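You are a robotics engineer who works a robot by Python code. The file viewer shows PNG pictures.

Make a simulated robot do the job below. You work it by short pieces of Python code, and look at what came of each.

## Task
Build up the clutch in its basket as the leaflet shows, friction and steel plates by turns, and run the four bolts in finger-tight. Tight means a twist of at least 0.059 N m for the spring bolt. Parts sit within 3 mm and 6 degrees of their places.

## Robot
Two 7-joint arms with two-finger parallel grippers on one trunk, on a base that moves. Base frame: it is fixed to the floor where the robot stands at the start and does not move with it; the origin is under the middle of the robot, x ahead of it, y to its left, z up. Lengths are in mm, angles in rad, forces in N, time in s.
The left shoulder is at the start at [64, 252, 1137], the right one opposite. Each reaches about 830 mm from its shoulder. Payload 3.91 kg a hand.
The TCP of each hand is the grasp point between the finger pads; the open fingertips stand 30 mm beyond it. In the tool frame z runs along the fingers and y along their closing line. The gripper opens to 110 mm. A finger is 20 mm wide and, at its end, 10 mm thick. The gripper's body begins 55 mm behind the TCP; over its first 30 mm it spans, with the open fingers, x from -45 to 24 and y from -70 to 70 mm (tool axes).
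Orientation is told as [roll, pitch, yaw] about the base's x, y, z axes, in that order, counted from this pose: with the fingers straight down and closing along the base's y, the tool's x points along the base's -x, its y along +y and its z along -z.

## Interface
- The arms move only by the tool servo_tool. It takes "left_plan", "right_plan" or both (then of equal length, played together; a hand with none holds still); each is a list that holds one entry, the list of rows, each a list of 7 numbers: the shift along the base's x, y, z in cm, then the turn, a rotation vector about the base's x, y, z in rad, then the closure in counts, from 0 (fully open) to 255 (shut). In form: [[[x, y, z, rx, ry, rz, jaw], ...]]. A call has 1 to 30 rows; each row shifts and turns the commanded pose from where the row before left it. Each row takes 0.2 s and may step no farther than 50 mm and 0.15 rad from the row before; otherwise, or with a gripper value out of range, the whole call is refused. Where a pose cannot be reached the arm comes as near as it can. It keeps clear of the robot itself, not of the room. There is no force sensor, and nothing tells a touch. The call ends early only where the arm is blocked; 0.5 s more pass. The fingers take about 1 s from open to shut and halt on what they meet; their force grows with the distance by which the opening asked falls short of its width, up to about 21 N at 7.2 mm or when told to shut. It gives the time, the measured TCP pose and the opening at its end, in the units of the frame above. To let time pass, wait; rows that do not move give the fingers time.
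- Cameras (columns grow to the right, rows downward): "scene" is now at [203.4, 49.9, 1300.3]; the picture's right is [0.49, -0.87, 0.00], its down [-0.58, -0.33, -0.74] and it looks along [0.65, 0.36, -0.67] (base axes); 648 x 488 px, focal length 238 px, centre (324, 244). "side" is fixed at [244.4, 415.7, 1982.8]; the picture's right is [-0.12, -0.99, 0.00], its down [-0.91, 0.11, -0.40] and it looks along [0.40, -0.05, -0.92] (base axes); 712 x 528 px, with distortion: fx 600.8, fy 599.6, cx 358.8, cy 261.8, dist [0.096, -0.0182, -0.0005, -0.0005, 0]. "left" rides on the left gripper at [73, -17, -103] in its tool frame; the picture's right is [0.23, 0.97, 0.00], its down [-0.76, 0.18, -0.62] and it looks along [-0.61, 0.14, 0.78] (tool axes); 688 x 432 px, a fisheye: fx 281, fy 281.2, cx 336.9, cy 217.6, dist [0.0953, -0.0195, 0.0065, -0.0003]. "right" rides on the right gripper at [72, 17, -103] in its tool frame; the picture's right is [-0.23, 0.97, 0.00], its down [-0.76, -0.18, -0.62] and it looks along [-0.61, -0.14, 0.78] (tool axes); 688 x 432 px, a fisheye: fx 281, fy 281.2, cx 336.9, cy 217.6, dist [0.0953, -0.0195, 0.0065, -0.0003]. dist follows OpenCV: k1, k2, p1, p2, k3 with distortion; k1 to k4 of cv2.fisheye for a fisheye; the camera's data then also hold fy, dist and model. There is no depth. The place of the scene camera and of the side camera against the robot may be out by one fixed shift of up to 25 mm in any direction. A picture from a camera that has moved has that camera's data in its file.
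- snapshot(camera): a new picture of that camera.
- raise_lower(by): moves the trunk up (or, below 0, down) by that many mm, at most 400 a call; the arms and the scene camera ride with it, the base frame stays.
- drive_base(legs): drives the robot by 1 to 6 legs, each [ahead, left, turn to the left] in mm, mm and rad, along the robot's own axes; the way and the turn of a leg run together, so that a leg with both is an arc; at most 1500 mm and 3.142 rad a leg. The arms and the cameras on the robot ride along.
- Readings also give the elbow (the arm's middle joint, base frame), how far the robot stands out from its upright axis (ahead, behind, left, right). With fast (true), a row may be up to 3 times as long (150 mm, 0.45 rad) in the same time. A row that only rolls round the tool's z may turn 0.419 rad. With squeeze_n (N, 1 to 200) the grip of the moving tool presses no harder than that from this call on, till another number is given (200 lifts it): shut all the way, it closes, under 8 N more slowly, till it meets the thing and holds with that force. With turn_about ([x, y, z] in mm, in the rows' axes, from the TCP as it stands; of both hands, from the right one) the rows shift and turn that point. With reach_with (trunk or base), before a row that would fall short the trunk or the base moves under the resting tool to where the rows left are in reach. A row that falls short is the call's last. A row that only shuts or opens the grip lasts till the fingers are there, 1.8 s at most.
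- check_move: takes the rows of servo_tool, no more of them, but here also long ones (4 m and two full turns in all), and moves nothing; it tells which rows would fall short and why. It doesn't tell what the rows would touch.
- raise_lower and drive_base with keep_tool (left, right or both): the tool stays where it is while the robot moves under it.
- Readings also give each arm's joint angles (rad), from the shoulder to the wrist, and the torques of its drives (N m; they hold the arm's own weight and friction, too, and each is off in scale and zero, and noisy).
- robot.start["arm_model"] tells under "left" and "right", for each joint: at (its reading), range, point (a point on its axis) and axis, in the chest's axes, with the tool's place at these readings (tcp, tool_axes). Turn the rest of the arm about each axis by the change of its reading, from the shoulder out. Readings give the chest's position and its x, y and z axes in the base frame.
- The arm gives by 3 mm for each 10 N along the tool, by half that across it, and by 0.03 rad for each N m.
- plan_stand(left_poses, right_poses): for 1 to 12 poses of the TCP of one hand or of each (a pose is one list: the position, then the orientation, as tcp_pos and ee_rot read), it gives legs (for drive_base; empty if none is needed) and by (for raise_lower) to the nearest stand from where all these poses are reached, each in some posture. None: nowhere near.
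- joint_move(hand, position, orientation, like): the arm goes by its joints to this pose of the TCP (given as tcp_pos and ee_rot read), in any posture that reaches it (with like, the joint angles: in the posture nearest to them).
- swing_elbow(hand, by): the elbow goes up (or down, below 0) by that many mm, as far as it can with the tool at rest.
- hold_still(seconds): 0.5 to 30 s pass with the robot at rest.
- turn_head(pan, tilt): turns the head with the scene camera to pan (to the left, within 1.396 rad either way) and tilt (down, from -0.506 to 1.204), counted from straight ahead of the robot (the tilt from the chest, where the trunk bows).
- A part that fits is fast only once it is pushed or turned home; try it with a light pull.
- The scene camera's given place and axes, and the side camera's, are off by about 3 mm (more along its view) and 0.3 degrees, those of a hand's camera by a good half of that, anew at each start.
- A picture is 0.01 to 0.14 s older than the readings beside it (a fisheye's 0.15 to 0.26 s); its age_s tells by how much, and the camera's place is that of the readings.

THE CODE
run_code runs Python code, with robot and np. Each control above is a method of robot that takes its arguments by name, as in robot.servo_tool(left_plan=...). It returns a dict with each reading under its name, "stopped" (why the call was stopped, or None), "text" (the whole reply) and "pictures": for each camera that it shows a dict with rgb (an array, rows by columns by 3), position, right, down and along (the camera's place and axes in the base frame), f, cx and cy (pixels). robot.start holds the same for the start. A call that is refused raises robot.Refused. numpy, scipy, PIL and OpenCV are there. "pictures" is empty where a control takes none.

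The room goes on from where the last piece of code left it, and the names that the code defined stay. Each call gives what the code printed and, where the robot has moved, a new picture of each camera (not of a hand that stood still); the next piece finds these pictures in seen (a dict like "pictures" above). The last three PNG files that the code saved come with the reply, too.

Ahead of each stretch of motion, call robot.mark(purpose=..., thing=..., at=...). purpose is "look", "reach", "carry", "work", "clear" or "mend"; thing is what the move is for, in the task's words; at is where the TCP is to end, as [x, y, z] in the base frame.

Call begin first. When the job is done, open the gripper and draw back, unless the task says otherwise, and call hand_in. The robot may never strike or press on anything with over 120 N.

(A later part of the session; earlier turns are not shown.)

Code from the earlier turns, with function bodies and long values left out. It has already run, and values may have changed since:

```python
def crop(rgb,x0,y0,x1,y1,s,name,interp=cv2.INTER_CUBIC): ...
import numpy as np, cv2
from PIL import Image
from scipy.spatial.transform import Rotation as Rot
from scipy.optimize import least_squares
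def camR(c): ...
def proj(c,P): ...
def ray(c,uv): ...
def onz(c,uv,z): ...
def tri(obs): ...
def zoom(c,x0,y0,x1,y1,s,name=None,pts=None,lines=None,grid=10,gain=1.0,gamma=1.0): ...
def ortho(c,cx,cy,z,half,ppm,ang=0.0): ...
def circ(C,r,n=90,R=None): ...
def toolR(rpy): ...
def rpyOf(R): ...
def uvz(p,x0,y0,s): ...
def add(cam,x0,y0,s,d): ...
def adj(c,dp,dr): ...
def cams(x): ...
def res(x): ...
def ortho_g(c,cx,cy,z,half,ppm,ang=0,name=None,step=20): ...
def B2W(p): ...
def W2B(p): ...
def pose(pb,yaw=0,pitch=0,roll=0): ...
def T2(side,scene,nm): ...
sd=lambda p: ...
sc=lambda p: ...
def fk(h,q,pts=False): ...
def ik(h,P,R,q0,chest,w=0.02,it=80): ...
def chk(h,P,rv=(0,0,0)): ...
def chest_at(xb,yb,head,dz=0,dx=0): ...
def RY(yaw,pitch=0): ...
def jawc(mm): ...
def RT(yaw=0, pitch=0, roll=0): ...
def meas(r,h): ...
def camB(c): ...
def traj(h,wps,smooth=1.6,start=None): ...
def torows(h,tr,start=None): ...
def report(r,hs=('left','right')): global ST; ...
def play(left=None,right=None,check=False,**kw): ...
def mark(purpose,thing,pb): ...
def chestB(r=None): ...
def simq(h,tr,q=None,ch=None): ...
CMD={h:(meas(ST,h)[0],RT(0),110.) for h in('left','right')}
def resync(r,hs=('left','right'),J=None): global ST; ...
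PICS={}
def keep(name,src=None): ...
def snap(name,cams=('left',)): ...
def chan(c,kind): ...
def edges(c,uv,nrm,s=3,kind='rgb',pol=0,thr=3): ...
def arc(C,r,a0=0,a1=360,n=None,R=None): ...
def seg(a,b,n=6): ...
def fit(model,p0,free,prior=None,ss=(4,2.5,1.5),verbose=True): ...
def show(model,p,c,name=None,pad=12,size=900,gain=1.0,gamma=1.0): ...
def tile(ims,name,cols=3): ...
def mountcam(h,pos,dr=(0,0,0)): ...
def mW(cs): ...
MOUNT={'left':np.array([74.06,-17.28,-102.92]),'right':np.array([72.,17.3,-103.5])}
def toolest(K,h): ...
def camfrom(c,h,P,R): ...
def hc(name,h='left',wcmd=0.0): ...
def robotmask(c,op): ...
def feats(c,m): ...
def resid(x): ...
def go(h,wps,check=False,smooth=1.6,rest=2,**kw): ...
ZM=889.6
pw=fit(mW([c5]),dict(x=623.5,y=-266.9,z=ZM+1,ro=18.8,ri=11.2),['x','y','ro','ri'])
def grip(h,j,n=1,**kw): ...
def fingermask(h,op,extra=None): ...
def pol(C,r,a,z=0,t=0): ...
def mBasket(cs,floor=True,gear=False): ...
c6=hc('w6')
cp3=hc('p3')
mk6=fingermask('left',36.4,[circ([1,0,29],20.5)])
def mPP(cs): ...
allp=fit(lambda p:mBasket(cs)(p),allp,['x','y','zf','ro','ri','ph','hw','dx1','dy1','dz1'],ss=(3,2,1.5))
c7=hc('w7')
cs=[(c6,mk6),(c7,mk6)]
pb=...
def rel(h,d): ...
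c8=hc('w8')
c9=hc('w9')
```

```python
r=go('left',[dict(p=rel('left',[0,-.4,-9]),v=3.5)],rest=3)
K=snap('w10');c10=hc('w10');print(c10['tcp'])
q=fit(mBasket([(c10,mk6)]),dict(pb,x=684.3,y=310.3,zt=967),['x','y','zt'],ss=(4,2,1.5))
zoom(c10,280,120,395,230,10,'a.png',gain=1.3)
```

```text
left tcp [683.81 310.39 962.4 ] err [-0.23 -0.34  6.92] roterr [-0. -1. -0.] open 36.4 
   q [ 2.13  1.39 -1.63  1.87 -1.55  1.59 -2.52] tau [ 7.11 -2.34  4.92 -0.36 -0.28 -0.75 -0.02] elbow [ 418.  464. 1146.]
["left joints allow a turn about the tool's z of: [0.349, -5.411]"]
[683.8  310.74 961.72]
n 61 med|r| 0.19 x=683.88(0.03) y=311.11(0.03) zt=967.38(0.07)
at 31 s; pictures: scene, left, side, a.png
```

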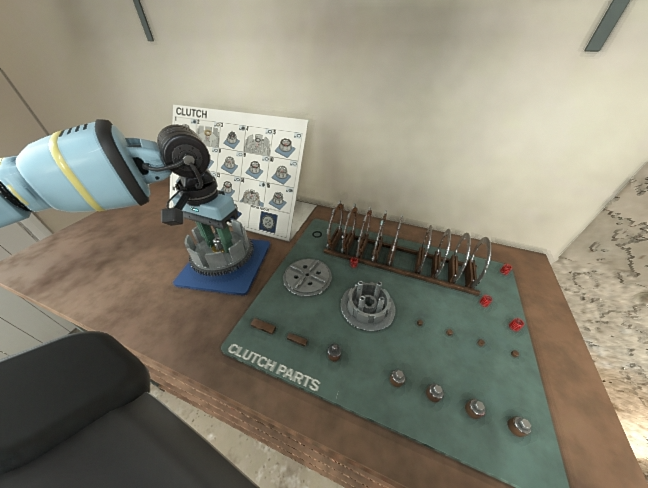

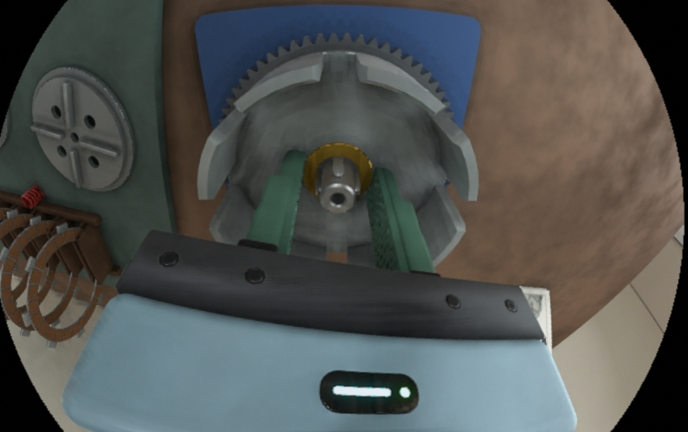

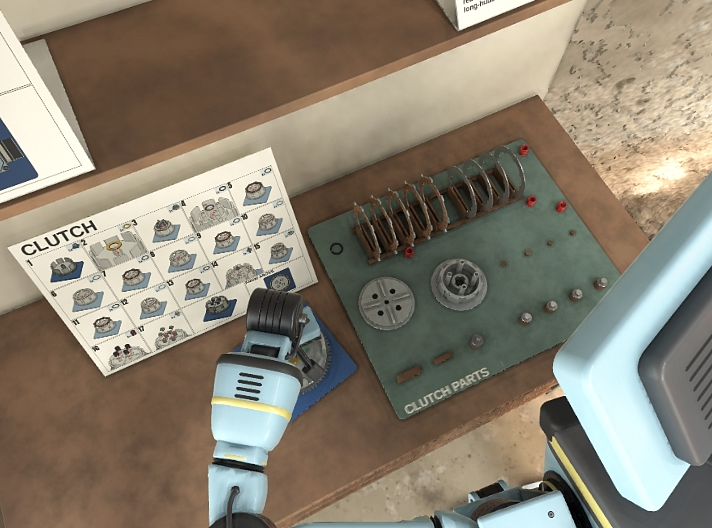

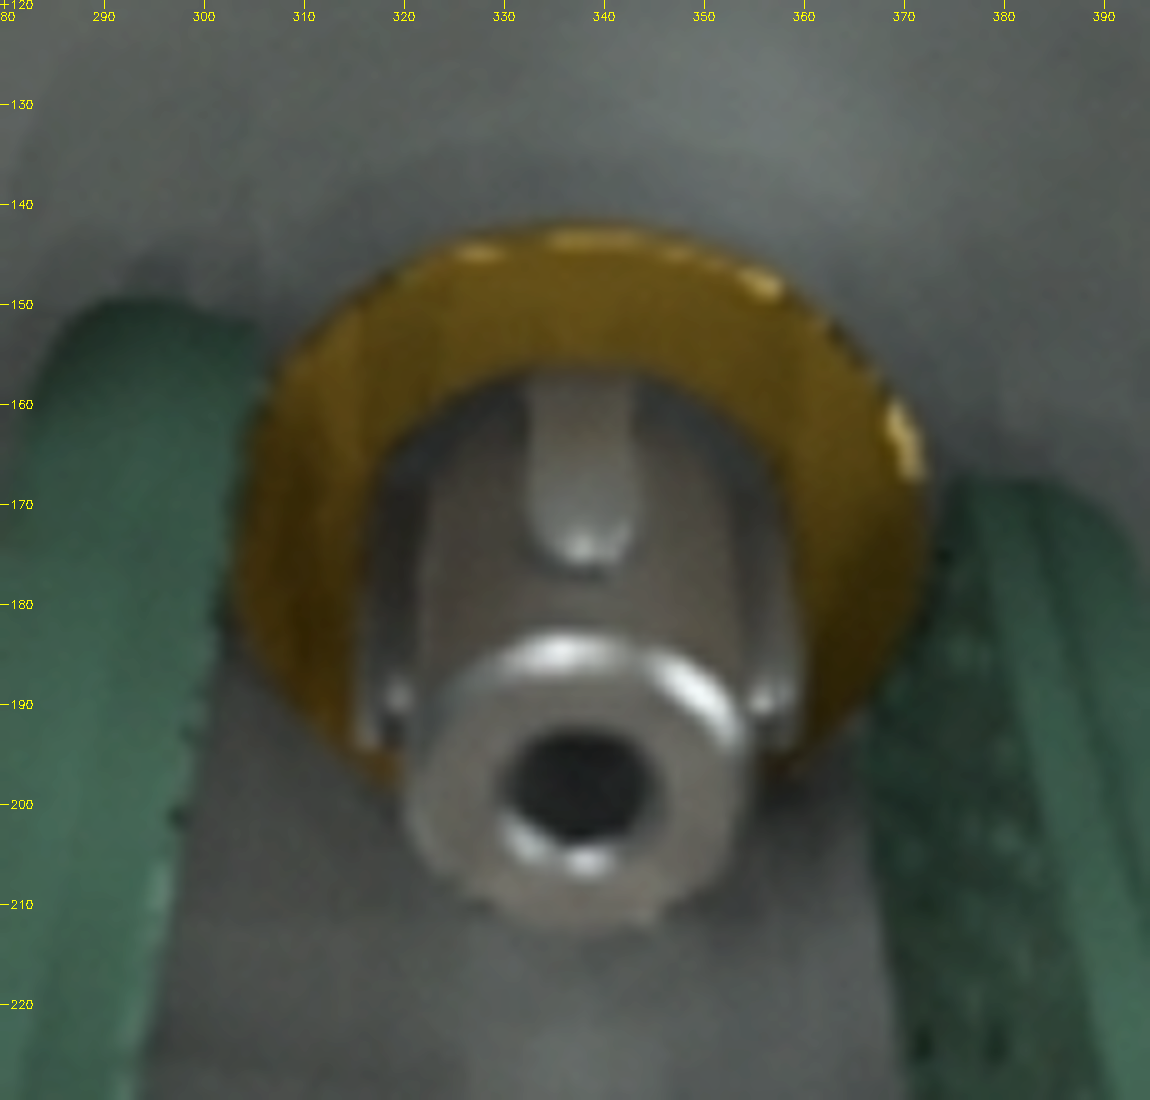

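```python
cr1=PICS['p1']['right']
a=ortho_g(cr1,683,-39,904,45,8,step=10);b=ortho_g(PICS['p0']['side'],681,-46,904,45,8,step=10)
tile([a,b],'a.png')
# leaflet plane
L0=np.array([808.,205.7,884]);Lu=np.array([0,1.,0]);Lv=np.array([959.5-806.5,0,1142.9-883.9]);Lv/=np.linalg.norm(Lv)
def leaf(c,u0,u1,v0,v1,ppm):
    U,V=np.meshgrid(np.arange(u1,u0,-1/ppm),np.arange(v1,v0,-1/ppm));P=L0+U[...,None]*Lu+V[...,None]*Lv
    uv=proj(c,P.reshape(-1,3)).reshape(U.shape+(2,)).astype(np.float32)
    return cv2.remap(np.ascontiguousarray(c['rgb']),uv[...,0],uv[...,1],cv2.INTER_CUBIC)
Image.fromarray(leaf(cp3,0,230,0,90,6)).save('b.png')
Image.fromarray(leaf(PICS['p1']['right'],-10,430,-5,305,3.4)).save('c.png')
```

```text
at 31 s; pictures: a.png, b.png, c.png
```

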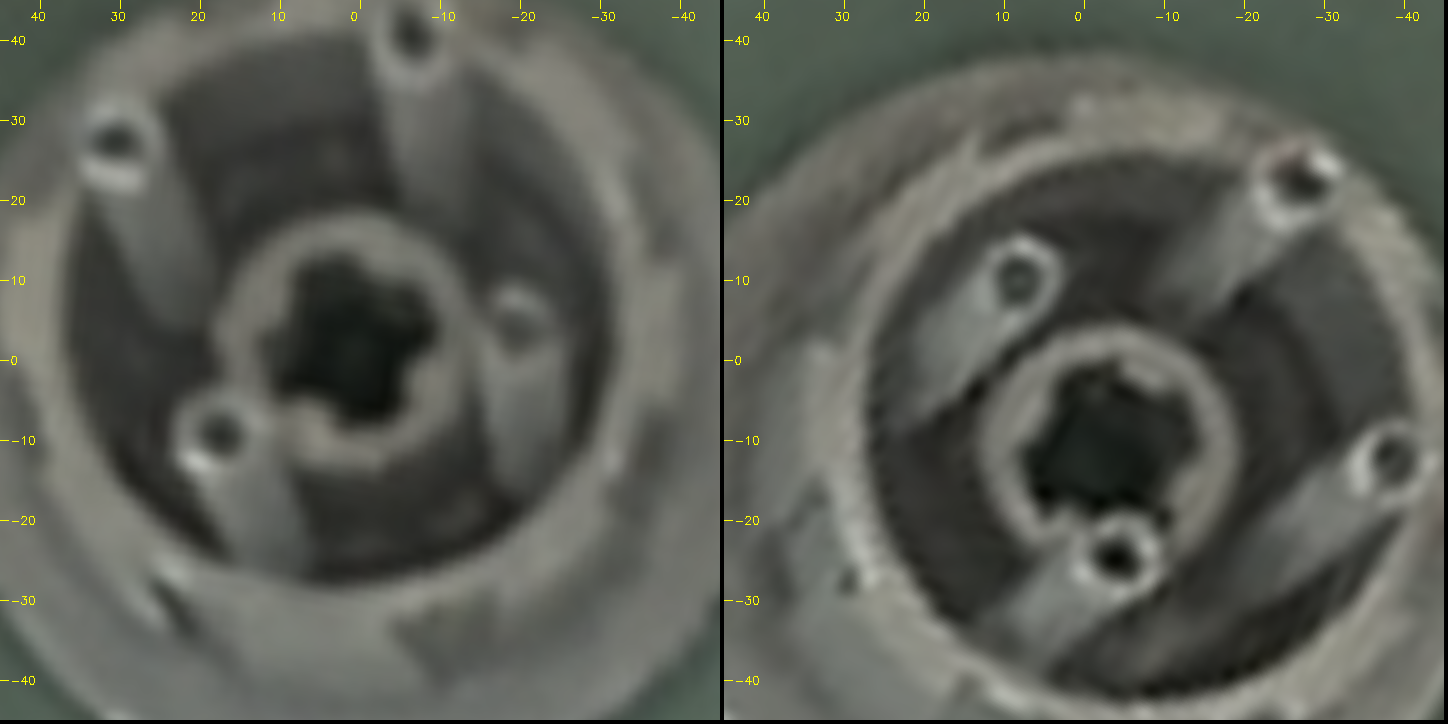

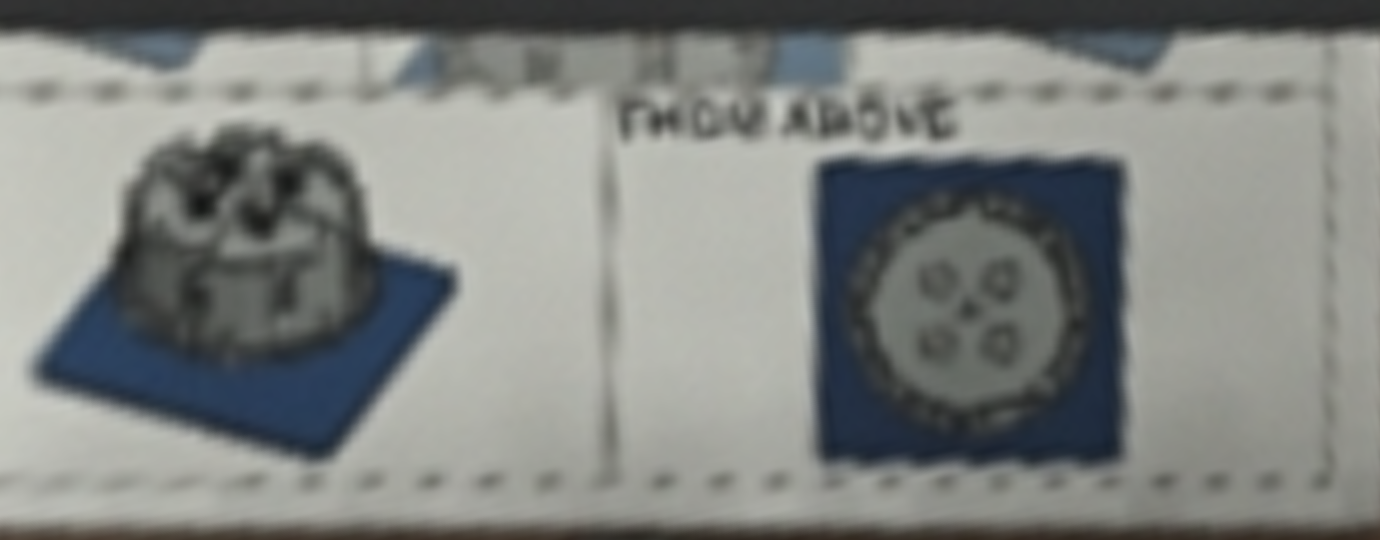

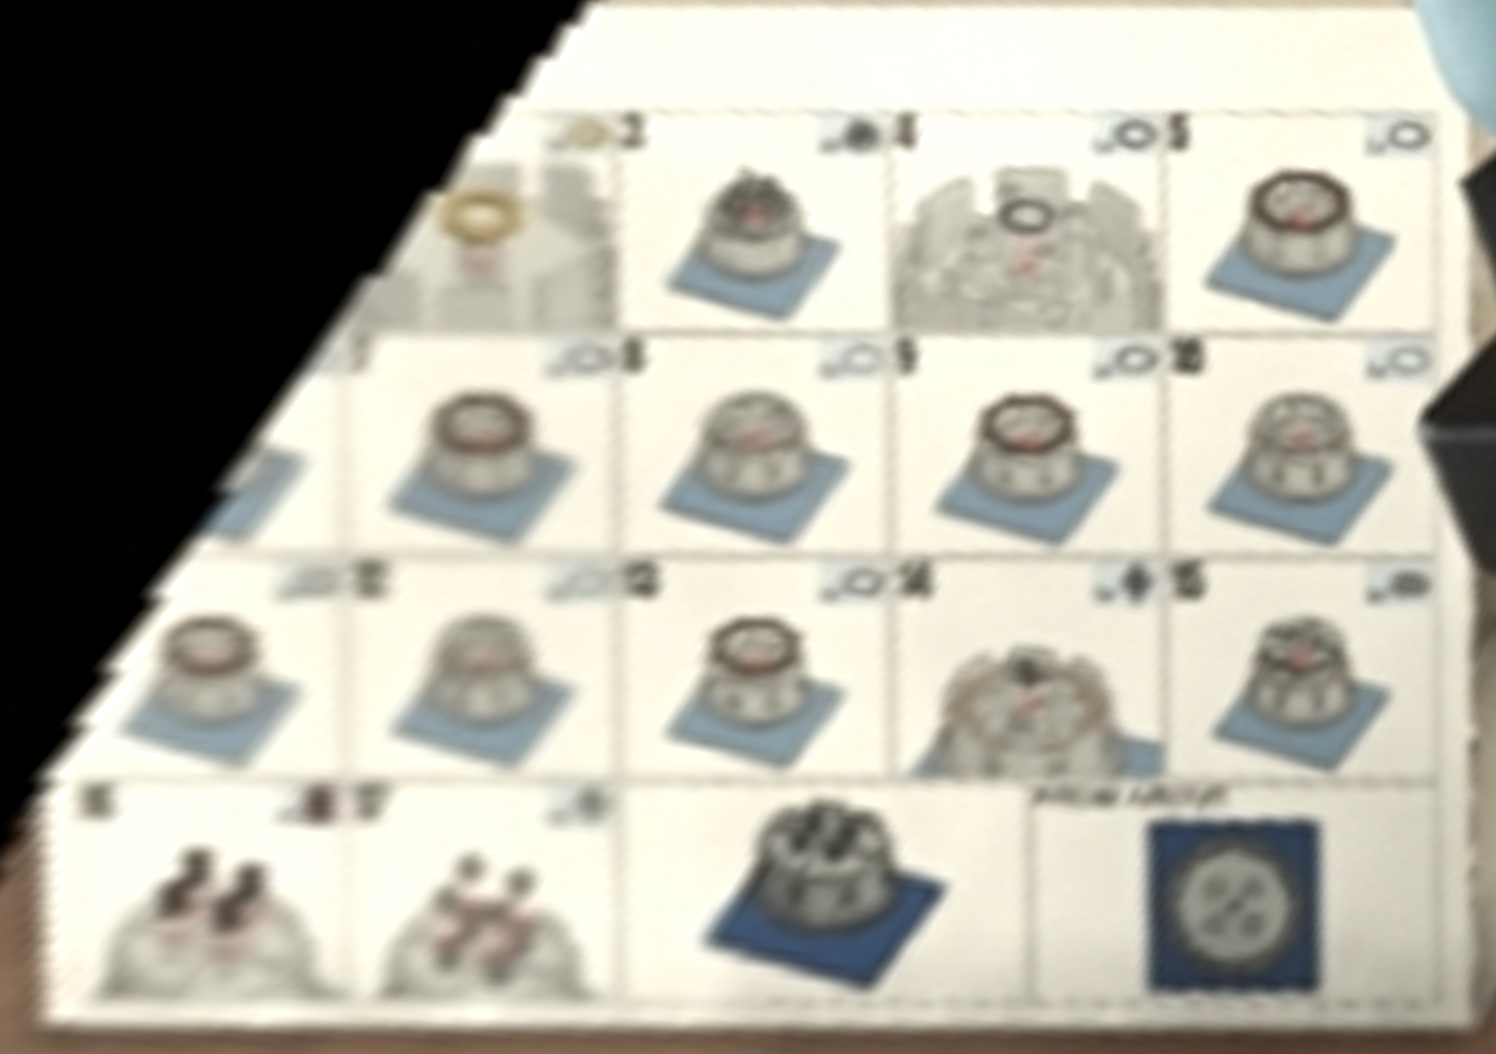

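```python
mark('clear','thrust washer',[684,310.7,1020])
t=traj('left',[dict(p=[684.0,310.7,961.5],t=1.5),dict(j=46,t=1.5),dict(t=1),dict(p=[684,310.7,1025],v=25,j=60)],1.2)
play(left=t)
K=snap('w11');zoom(K['left'],280,90,395,200,8,'b.png',gain=1.2)
mark('reach','hub',[681,-38,938])
D=np.radians
w=[dict(p=[683,200,1040],R=RT(D(35)),j=80),dict(p=[681,0,1020],R=RT(D(100)),j=98),dict(p=[681,-37,995],R=RT(D(110)),j=98,v=25)]
go('left',w,check=True)
r=go('left',w,rest=3)
K=snap('h1');ch1=hc('h1');print(ch1['tcp'])
zoom(ch1,240,50,440,250,6,'a.png',gain=1.2)
```

```text
left tcp [ 683.88  310.9  1024.9 ] err [-0.12  0.2  -0.1 ] roterr [ 0.  2. -0.] open 60.0 
   q [ 2.21  1.36 -1.53  1.84 -1.48  1.77 -2.52] tau [12.15 -3.36  8.28  0.07  0.1   0.17  0.02] elbow [ 422.  461. 1152.]
["left joints allow a turn about the tool's z of: [0.349, -5.411]"]
19 rows: every row is in reach
left tcp [681.19 -37.1  995.4 ] err [ 0.19 -0.1   0.4 ] roterr [2. 2. 0.] open 97.8 
   q [ 2.22  0.53 -1.64  1.79 -1.41  1.56  0.17] tau [18.54 -0.41  8.22 -1.4   0.06  0.08 -0.08] elbow [ 602.  258. 1185.]
["left joints allow a turn about the tool's z of: [3.142, -2.793]"]
[681.08 -36.96 994.78]
at 37 s; pictures: scene, left, side, b.png, a.png
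```

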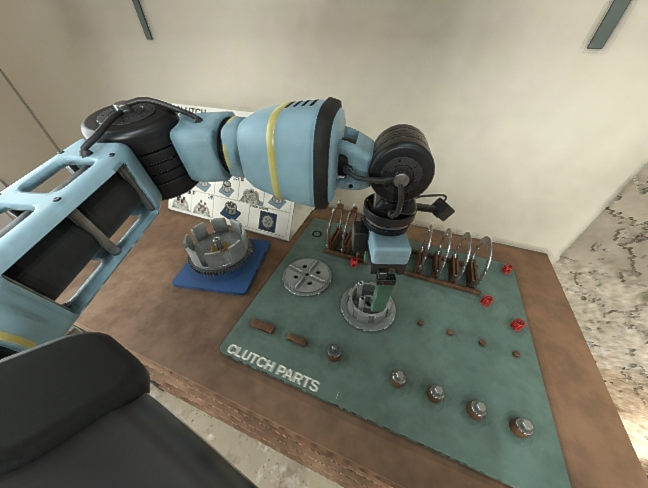

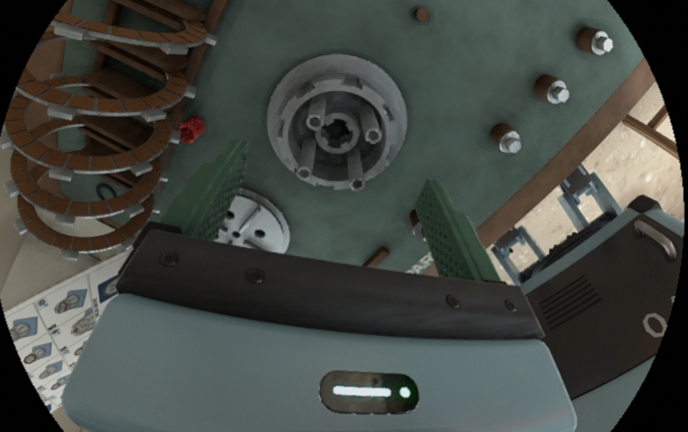

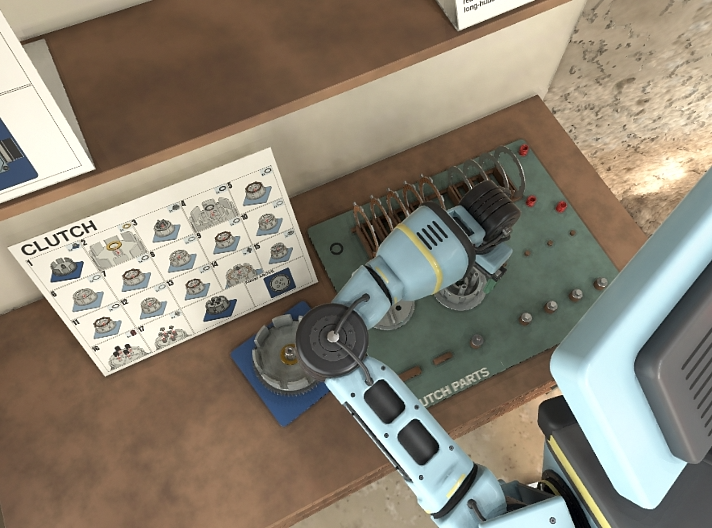

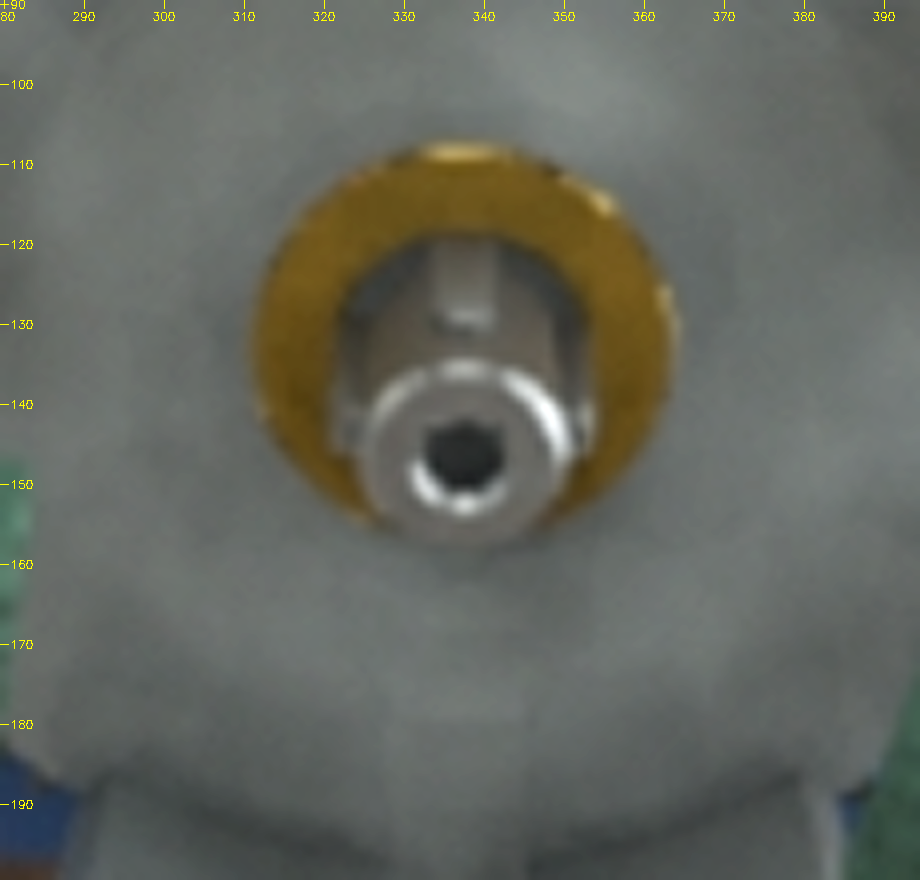

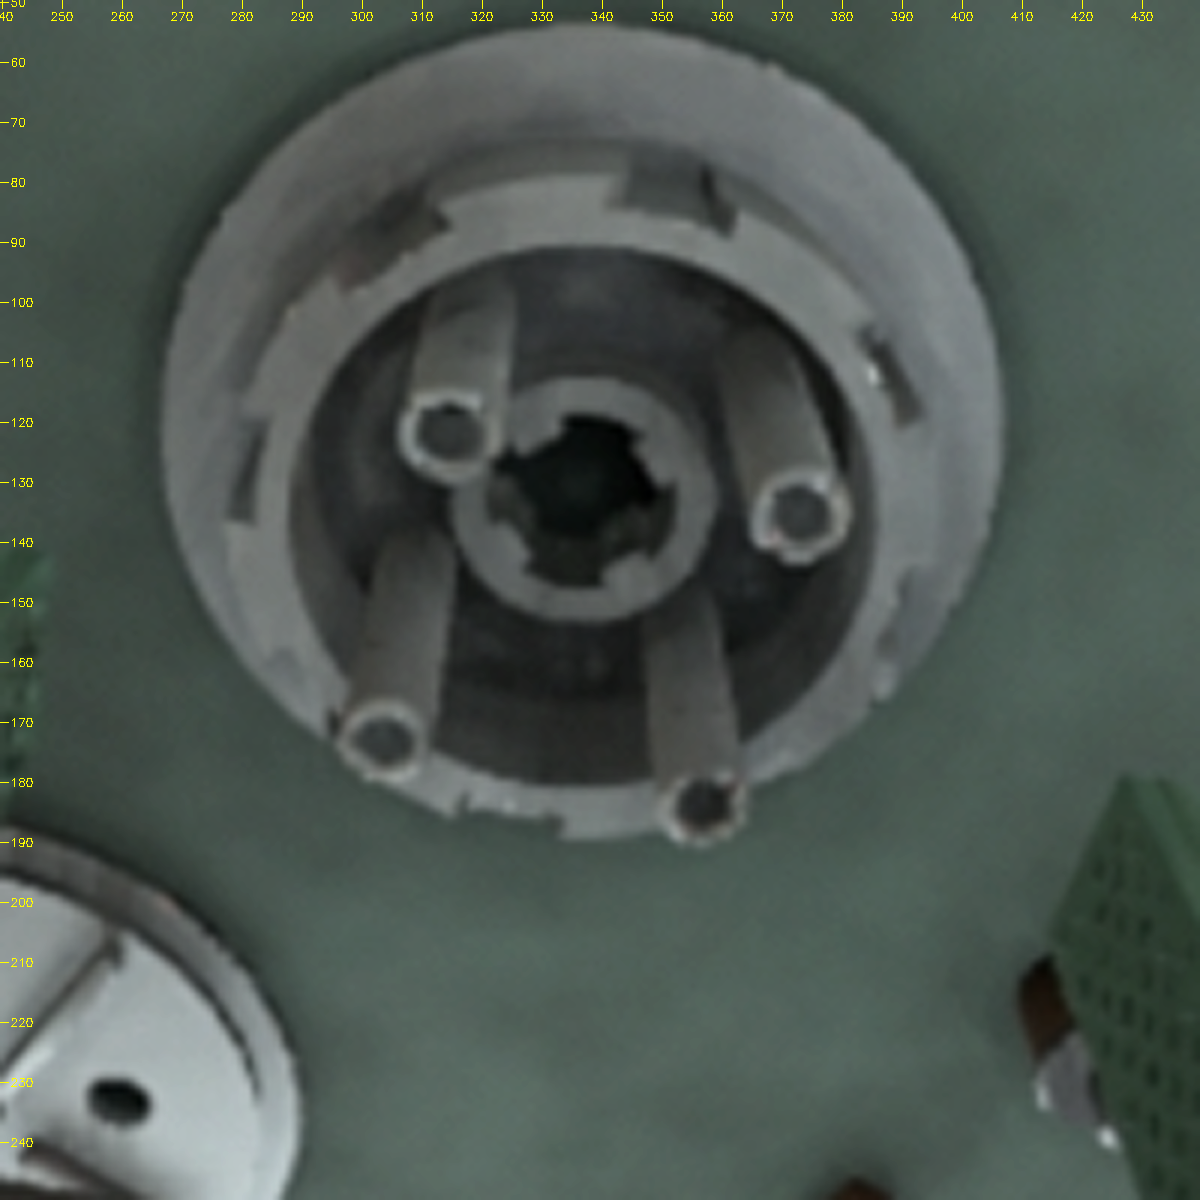

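```python
def mHub(cs,flange=True,boss=True,drum=True,posts=True):
    def m(p):
        L=[]
        for i,(c,mk) in enumerate(cs):
            d=np.array([p.get('dx%d'%i,0),p.get('dy%d'%i,0),p.get('dz%d'%i,0)])
            Rr=Rot.from_rotvec(np.radians([p.get('rx',0),p.get('ry',0),0])).as_matrix();O=np.array([p['hx'],p['hy'],p['hz']])+d
            T=lambda P:O+np.asarray(P)@Rr.T
            o=dict(mask=mk,thr=2.5);view=p['view%d'%i]
            if flange:L.append((c,T(arc([0,0,p['fz']],p['fr'],view-95,view+95,36)),o))
            if drum:
                L.append((c,T(arc([0,0,p['dz']],p['di'],view-130,view+130,48)),o))
                for k in range(8):
                    a=p['ha']+45*k;a0=p['ha0']+45*k
                    L.append((c,T(arc([0,0,p['dz']],p['do'],a+13,a+32,5)),o))
                    if abs((a0-view+180)%360-180)<100:L.append((c,T(arc([0,0,p['dz']],p['dg'],a-5,a+5,4)),o))
            if boss:L.append((c,T(arc([0,0,p['bz']],p['br'],0,355,40)),o))
            if posts:
                for k in range(4):
                    C=pol([0,0],p['pr'],p['ha']+45+90*k,p['pz'])
                    L.append((c,T(arc(C,p['po'],view+100,view+260,10)),o));L.append((c,T(arc(C,p['pi'],0,340,16)),o))
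        return L
    return m
mkh=fingermask('left',98)
for nm,uv,z in(('post',(314,121.7),945),('post',(373,135),945),('post',(356.5,184),945),('post',(303.5,173),945),('boss',(336.8,133),908),('drum',(336.8,135.5),920)):print(nm,onz(ch1,uv,z))
ph=dict(hx=682.5,hy=-38.5,hz=ZM,fz=2,fr=53,dz=30,di=32.5,do=39.5,dg=36.5,ha=20,ha0=20,bz=18,br=15.5,pr=24.8,pz=55,po=4.7,pi=2.8,view0=303)
show(mHub([(ch1,mkh)]),ph,ch1,'a.png',gain=1.3)
```

```text
post [704.26 -49.09 945.  ]
post [671.86 -60.82 945.  ]
post [660.52 -28.41 945.  ]
post [692.81 -17.   945.  ]
boss [681.81 -38.04 908.  ]
drum [683.43 -40.52 920.  ]
at 37 s; pictures: a.png
```

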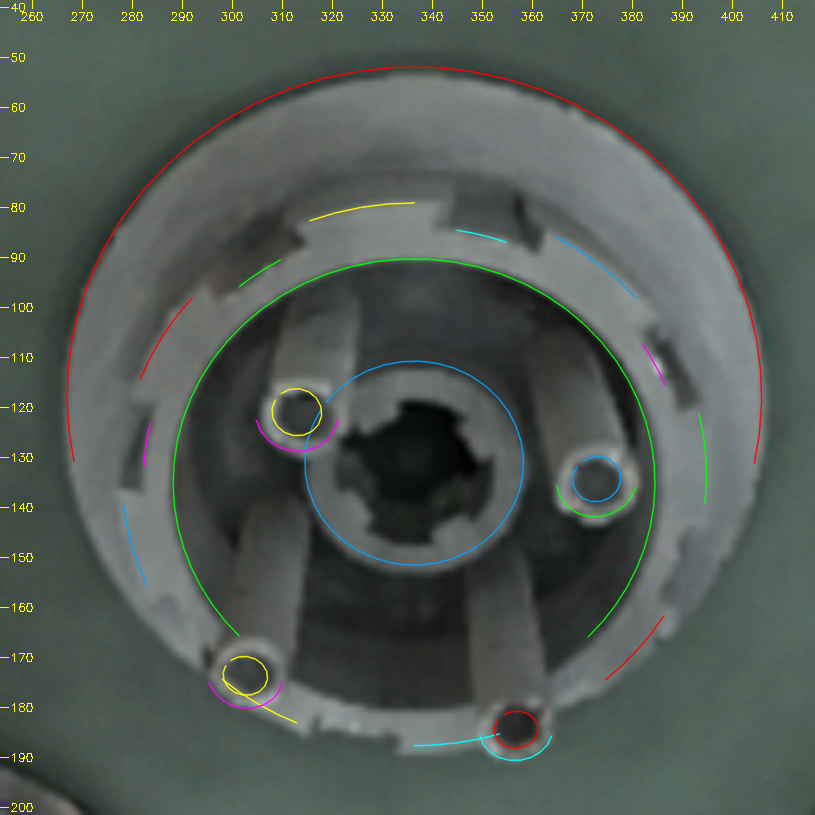

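```python
ph['fz']=1
ph=fit(mHub([(ch1,mkh)]),ph,['hx','hy','fr','dz','di','do','dg','ha','bz','br','pr','pz','po','pi'],ss=(2.5,2,1.5))
mc=mountcam('left',MOUNT['left'])
for uv in[(268,175.5),(412,201),(393,173),(284,160)]:
    d=ray(mc,uv)[0];print(uv,mc['position']+d*((9.5-mc['position'][0])/d[0]))
YH=ph['ha']+90
r=go('left',[dict(p=[ph['hx'],ph['hy'],975],R=RT(D(YH)),v=18),dict(p=[ph['hx'],ph['hy'],ZM+ph['dz']-13+30],v=15,j=92)],rest=3)
K=snap('h2');ch2=hc('h2');print(ch2['tcp'])
mkh2=fingermask('left',92)
q=fit(mHub([(ch2,mkh2)]),ph,['hx','hy','hz','ha'],ss=(4,2,1.5))
show(mHub([(ch2,mkh2)]),q,ch2,'a.png',gain=1.3,pad=30)
ph.update(dx1=0,dy1=0,dz1=0,view1=303)
q2=fit(mHub([(ch1,mkh),(ch2,mkh2)]),ph,['hx','hy','fr','dz','di','do','dg','ha','bz','br','pr','pz','po','pi','dx1','dy1','dz1'],prior=dict(dx1=.6,dy1=.6,dz1=.5),ss=(3,2,1.5))
```

```text
n 274 med|r| 0.17 hx=680.98(0.07) hy=-36.69(0.11) fr=54.03(0.09) dz=25.81(0.32) di=33.88(0.07) do=41.26(0.08) dg=37.93(0.09) ha=19.58(0.08) bz=15.35(0.36) br=15.80(0.05) pr=25.00(0.06) pz=50.30(0.28) po=5.17(0.05) pi=3.05(0.03)
(268, 175.5) [  9.5  -32.51   0.45]
(412, 201) [ 9.5  33.99  3.27]
(393, 173) [ 9.5  28.49 27.35]
(284, 160) [  9.5  -28.11  16.81]
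left tcp [681.6  -37.14 930.9 ] err [ 0.61 -0.45 -1.51] roterr [1. 3. 1.] open 92.4 
   q [ 2.13  0.53 -1.72  1.8  -1.51  1.46  0.18] tau [19.44 -0.58  8.71 -0.31  0.05  0.12 -0.01] elbow [ 604.  260. 1154.]
["left joints allow a turn about the tool's z of: [3.142, -2.793]"]
[681.68 -36.56 931.69]
n 215 med|r| 0.20 hx=680.98(0.02) hy=-36.06(0.03) hz=889.48(0.05) ha=19.41(0.08)
n 491 med|r| 0.18 hx=680.99(0.04) hy=-36.68(0.06) fr=54.00(0.06) dz=25.87(0.17) di=33.90(0.04) do=41.22(0.05) dg=38.01(0.05) ha=19.49(0.06) bz=15.38(0.19) br=15.82(0.03) pr=25.01(0.03) pz=50.29(0.15) po=5.11(0.04) pi=3.02(0.02) dx1=-0.01(0.04) dy1=0.61(0.04) dz1=-0.12(0.10)
at 39 s; pictures: scene, left, side, a.png
```

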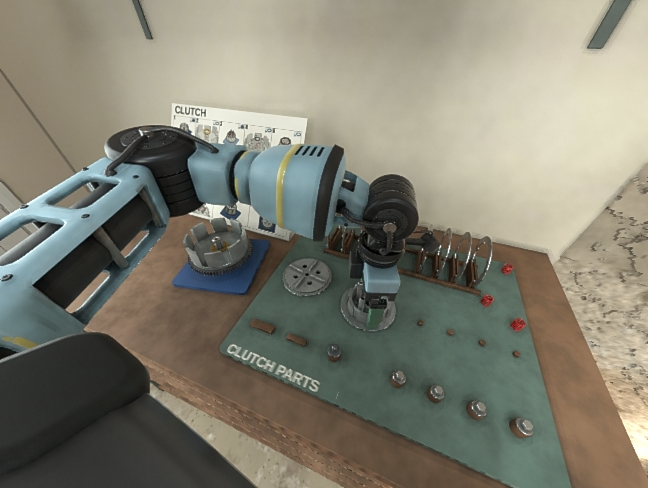

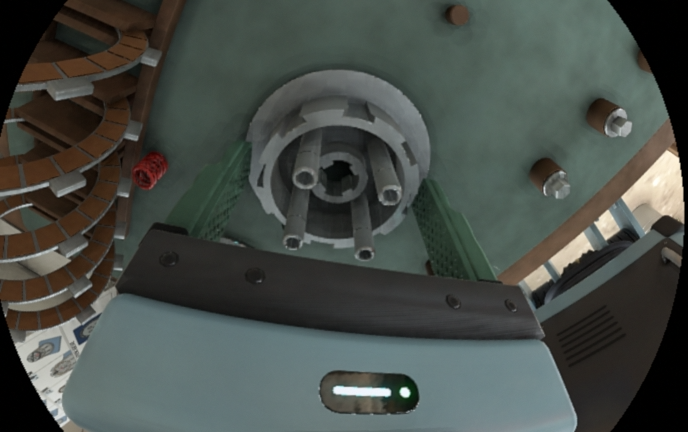

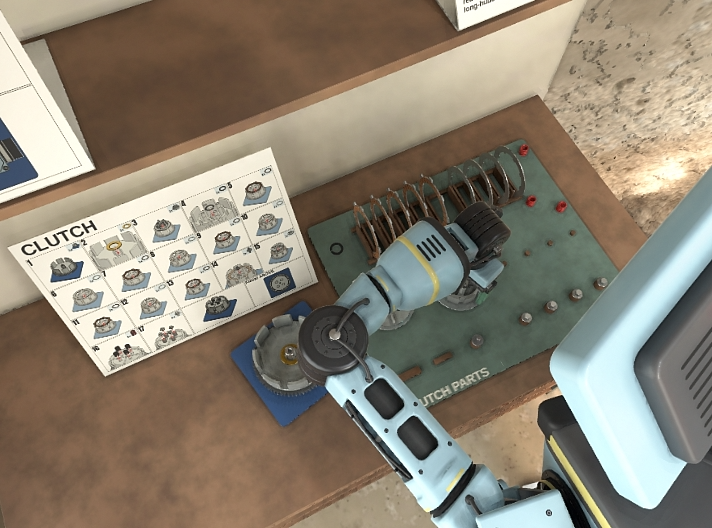

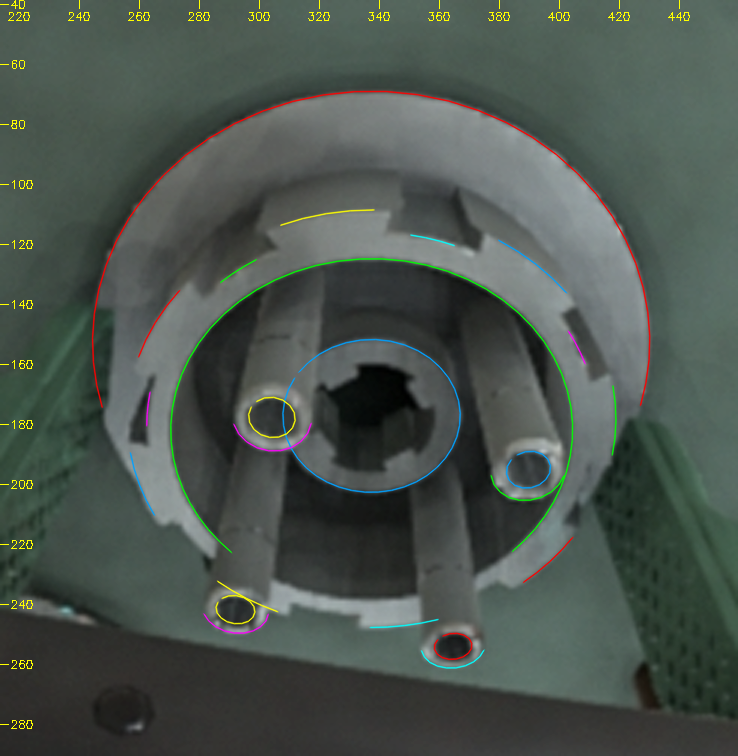

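```python
ph=q2;ph.update(dx1=0,dy1=0,dz1=0)
P,R,J=CMD['left'];P=P+[-.5,.4,0]
play(left=[(P,R,86.),(P,R,0.),(P,R,0.),(P,R,0.)])
BX,BY,BT,BF,BPH=683.9,310.8,967.4,932.,12.8
mark('carry','hub',[BX,BY,976])
w=[dict(p=[P[0],P[1],965],v=18),dict(p=[682,60,1030]),dict(p=[BX,260,1030],R=RT(D(90+BPH))),dict(p=[BX,BY,1022],v=25)]
go('left',w,check=True)
r=go('left',w,rest=3)
K=snap('h3');ch3=hc('h3');print(ch3['tcp'])
mkh3=fingermask('left',82)
q=fit(mHub([(ch3,mkh3)]),dict(ph,hx=BX,hy=BY,hz=ch3['tcp'][2]-42.2,ha=BPH,ha0=BPH,view0=296,rx=0,ry=0),['hx','hy','hz','ha','rx','ry'],ss=(4,2,1.5))
show(mHub([(ch3,mkh3)]),q,ch3,'a.png',gain=1.2,pad=45,size=1200)
```

```text
left tcp [679.6  -37.09 933.1 ] err [-0.88 -0.8   0.69] roterr [1. 3. 1.] open 81.3 
   q [ 2.13  0.53 -1.72  1.81 -1.51  1.46  0.18] tau [18.71  0.04  8.36 -0.33  0.01 -0.03  0.  ] elbow [ 601.  259. 1157.]
["left joints allow a turn about the tool's z of: [3.142, -2.793]"]
15 rows: every row is in reach
left tcp [ 685.53  312.02 1021.5 ] err [ 1.63  1.22 -0.5 ] roterr [-1.  3.  4.] open 81.3 
   q [ 2.23  1.36 -1.58  1.84 -1.48  1.74 -0.72] tau [13.19 -3.89  9.3  -0.02  0.1   0.04  0.  ] elbow [ 422.  466. 1160.]
["left joints allow a turn about the tool's z of: [2.269, -3.665]"]
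[ 685.36  312.77 1021.47]
n 206 med|r| 0.19 hx=685.33(0.03) hy=311.91(0.04) hz=979.42(0.05) ha=12.65(0.08) rx=-0.11(0.05) ry=-0.37(0.05)
at 43 s; pictures: scene, left, side, a.png
```

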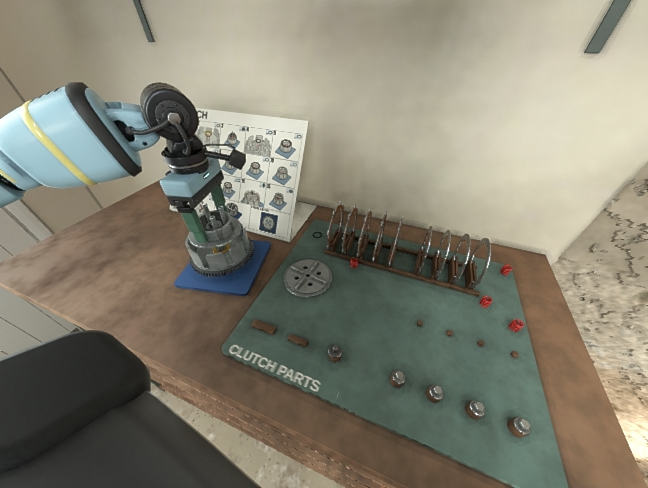

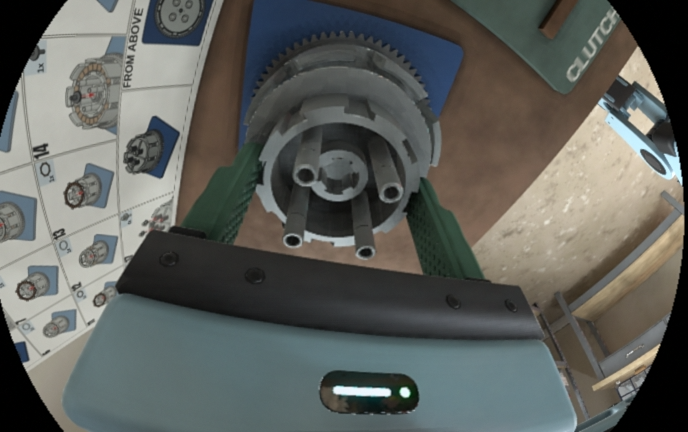

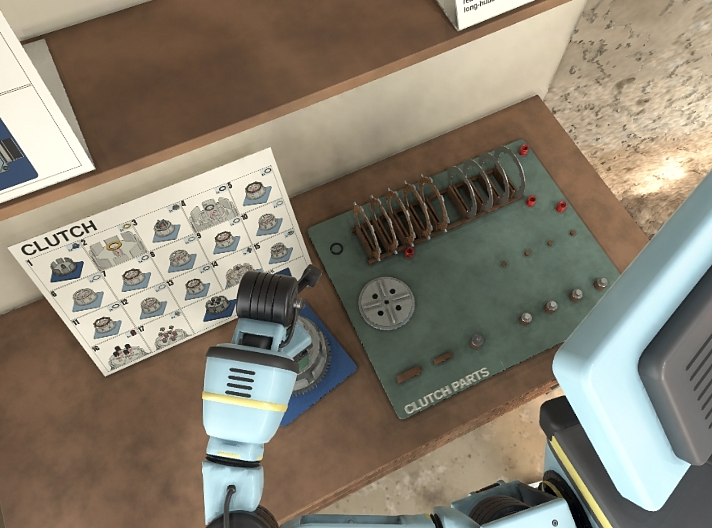

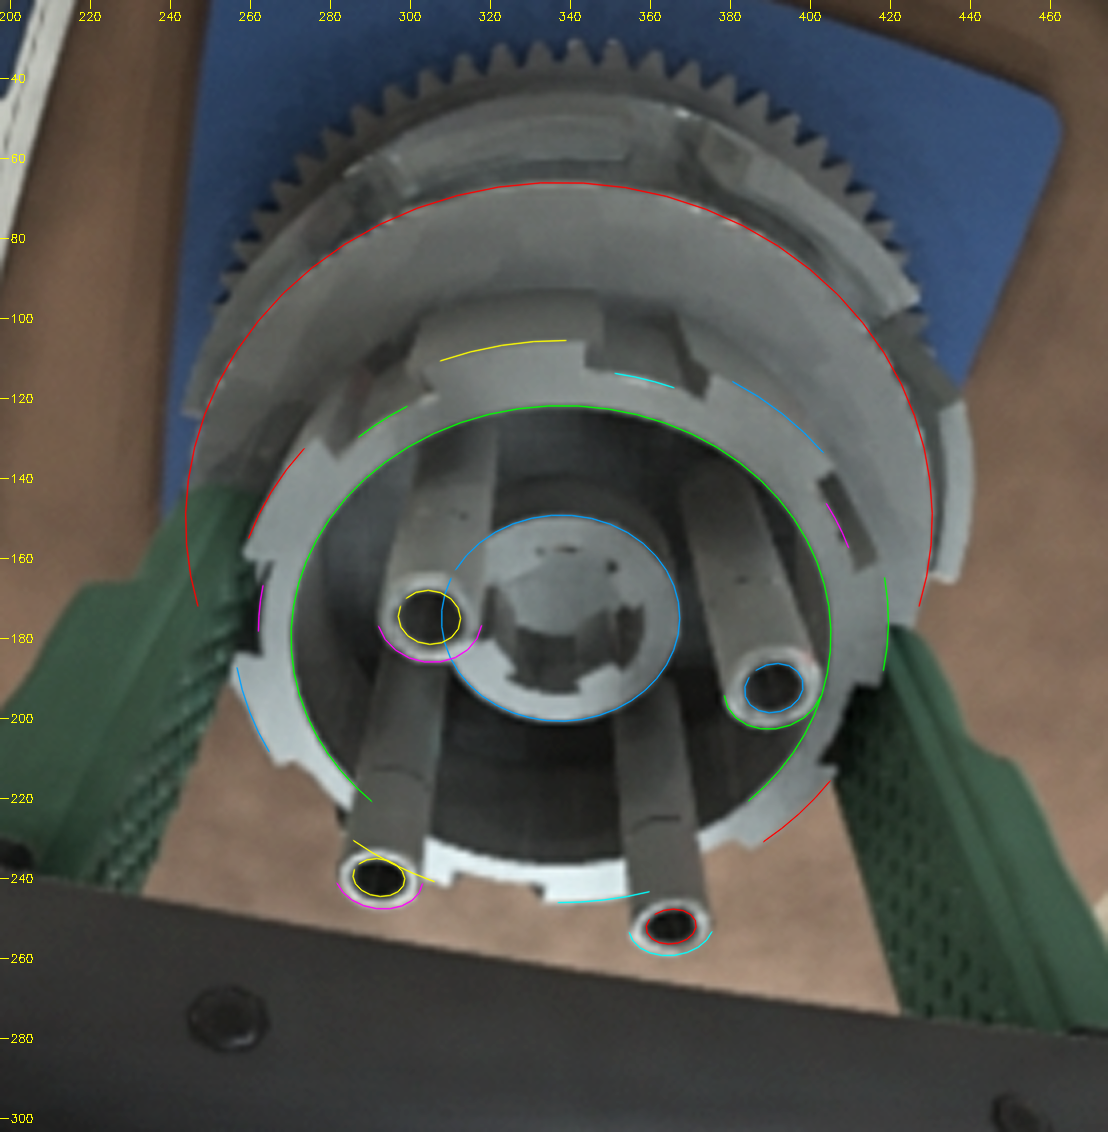

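```python
def mStand(cs):
    def m(p):
        L=[]
        for i,(c,mk) in enumerate(cs):
            C=[p['x']+p.get('dx%d'%i,0),p['y']+p.get('dy%d'%i,0)];z=p['zs']+p.get('dz%d'%i,0)
            ring=np.vstack([circ([BX,BY,zz],rr,24) for zz,rr in((912,76),(925,76),(968,65))])
            hull=cv2.convexHull(proj(c,ring).astype(np.float32))
            def mm(uv,mk=mk,hull=hull):return mk(uv)&np.array([cv2.pointPolygonTest(hull,(float(a),float(b)),True)<-1 for a,b in uv])
            for k in range(4):
                a=p['sa']+90*k;L.append((c,seg(pol(C,p['s'],a,z,-72),pol(C,p['s'],a,z,72),30),dict(mask=mm,kind='RB',thr=5)))
        return L
    return m
for uv in[(199,30),(478,30),(340,5)]:
    P=onz(c9,uv,891)-[BX,BY,0];print(Rot.from_euler('z',-D(12.8)).apply(P))
cs=[(c,mk6) for c in(c6,c7,c8,c9,c10)]
pb=dict(x=BX,y=BY,zt=967.3,zf=925,ro=62.72,ri=58.3,ph=12.8,hw=6.96,s=84,zs=891,sa=12.8)
fr=['x','y','zt','ro','ri','ph','hw','s','zs','sa'];pri={}
for i in range(5):
    for k in'xyz':pb['d%s%d'%(k,i)]=0;fr.append('d%s%d'%(k,i));pri['d%s%d'%(k,i)]=.5
pb=fit(lambda p:mBasket(cs,floor=False)(p)+mStand(cs)(p),pb,fr,prior=pri,ss=(5,3,2,1.5))
PB={k:v for k,v in pb.items() if k[0]!='d'}
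```

```text
[-76.53 -83.41 891.  ]
[-77.81  82.08 891.  ]
[-84.81   0.05 891.  ]
n 534 med|r| 0.13 x=684.68(0.83) y=310.95(0.29) zt=966.15(1.29) ro=63.40(0.67) ri=58.93(0.63) ph=12.78(0.06) hw=7.04(0.10) s=86.45(0.92) zs=883.46(2.16) sa=12.75(0.02) dx0=0.10(0.23) dy0=-0.45(0.23) dz0=0.14(0.45) dx1=-0.37(0.23) dy1=0.16(0.22) dz1=0.31(0.24) dx2=-0.24(0.22) dy2=0.60(0.22) dz2=-0.74(0.23) dx3=0.55(0.22) dy3=-0.65(0.22) dz3=0.04(0.30) dx4=-0.03(0.22) dy4=0.34(0.23) dz4=0.24(0.32)
at 43 s; pictures: none, as the robot has not moved
```

```python
pb['ro']=62.72;pb['zt']=967.3;pb['x']=684
pb=fit(lambda p:mBasket(cs,floor=False)(p)+mStand(cs)(p),pb,[k for k in fr if k!='ro'],prior=pri,ss=(3,2,1.5))
PB={k:v for k,v in pb.items() if k[0]!='d'};PB['hS']=PB['zt']-PB['zs']
def locB(c,mk,p0=None,basket=True,verbose=True,name=None):
    def m(p):
        p=dict(p);p['zs']=p['zt']-PB['hS'];return (mBasket([(c,mk)],floor=False)(p) if basket else [])+mStand([(c,mk)])(p)
    q=fit(m,dict(PB,**(p0 or {})),['x','y','zt','sa'],ss=(4,2.5,1.5),verbose=verbose)
    if name:show(m,q,c,name,gain=1.2,size=1200)
    return q
mkhub=fingermask('left',82,[circ([0,0,42],56),circ([0,0,16],43),circ([0,0,-9],32)])
qb=locB(ch3,mkhub,name='a.png')
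qb2=locB(ch3,mkhub,basket=False)
print(q['hx'],q['hy'],q['hz'])
Image.fromarray(leaf(ch3,0,300,0,200,5)).save('b.png')
```

```text
n 537 med|r| 0.14 x=683.87(0.23) y=310.76(0.22) zt=967.45(0.23) ri=58.30(0.02) ph=12.78(0.06) hw=6.96(0.06) s=85.39(0.04) zs=888.66(0.26) sa=12.75(0.02) dx0=0.03(0.23) dy0=-0.43(0.23) dz0=0.53(0.24) dx1=-0.33(0.22) dy1=0.16(0.22) dz1=0.56(0.23) dx2=-0.25(0.22) dy2=0.59(0.22) dz2=-0.86(0.23) dx3=0.56(0.22) dy3=-0.64(0.22) dz3=-0.13(0.23) dx4=-0.02(0.22) dy4=0.33(0.22) dz4=-0.11(0.23)
n 77 med|r| 0.13 x=682.49(0.05) y=312.69(0.04) zt=966.21(0.16) sa=12.85(0.07)
n 44 med|r| 0.07 x=682.96(0.09) y=312.73(0.05) zt=964.77(0.17) sa=12.76(0.08)
685.3282011925049 311.9116969769763 979.4197002603755
at 43 s; pictures: a.png, b.png
```

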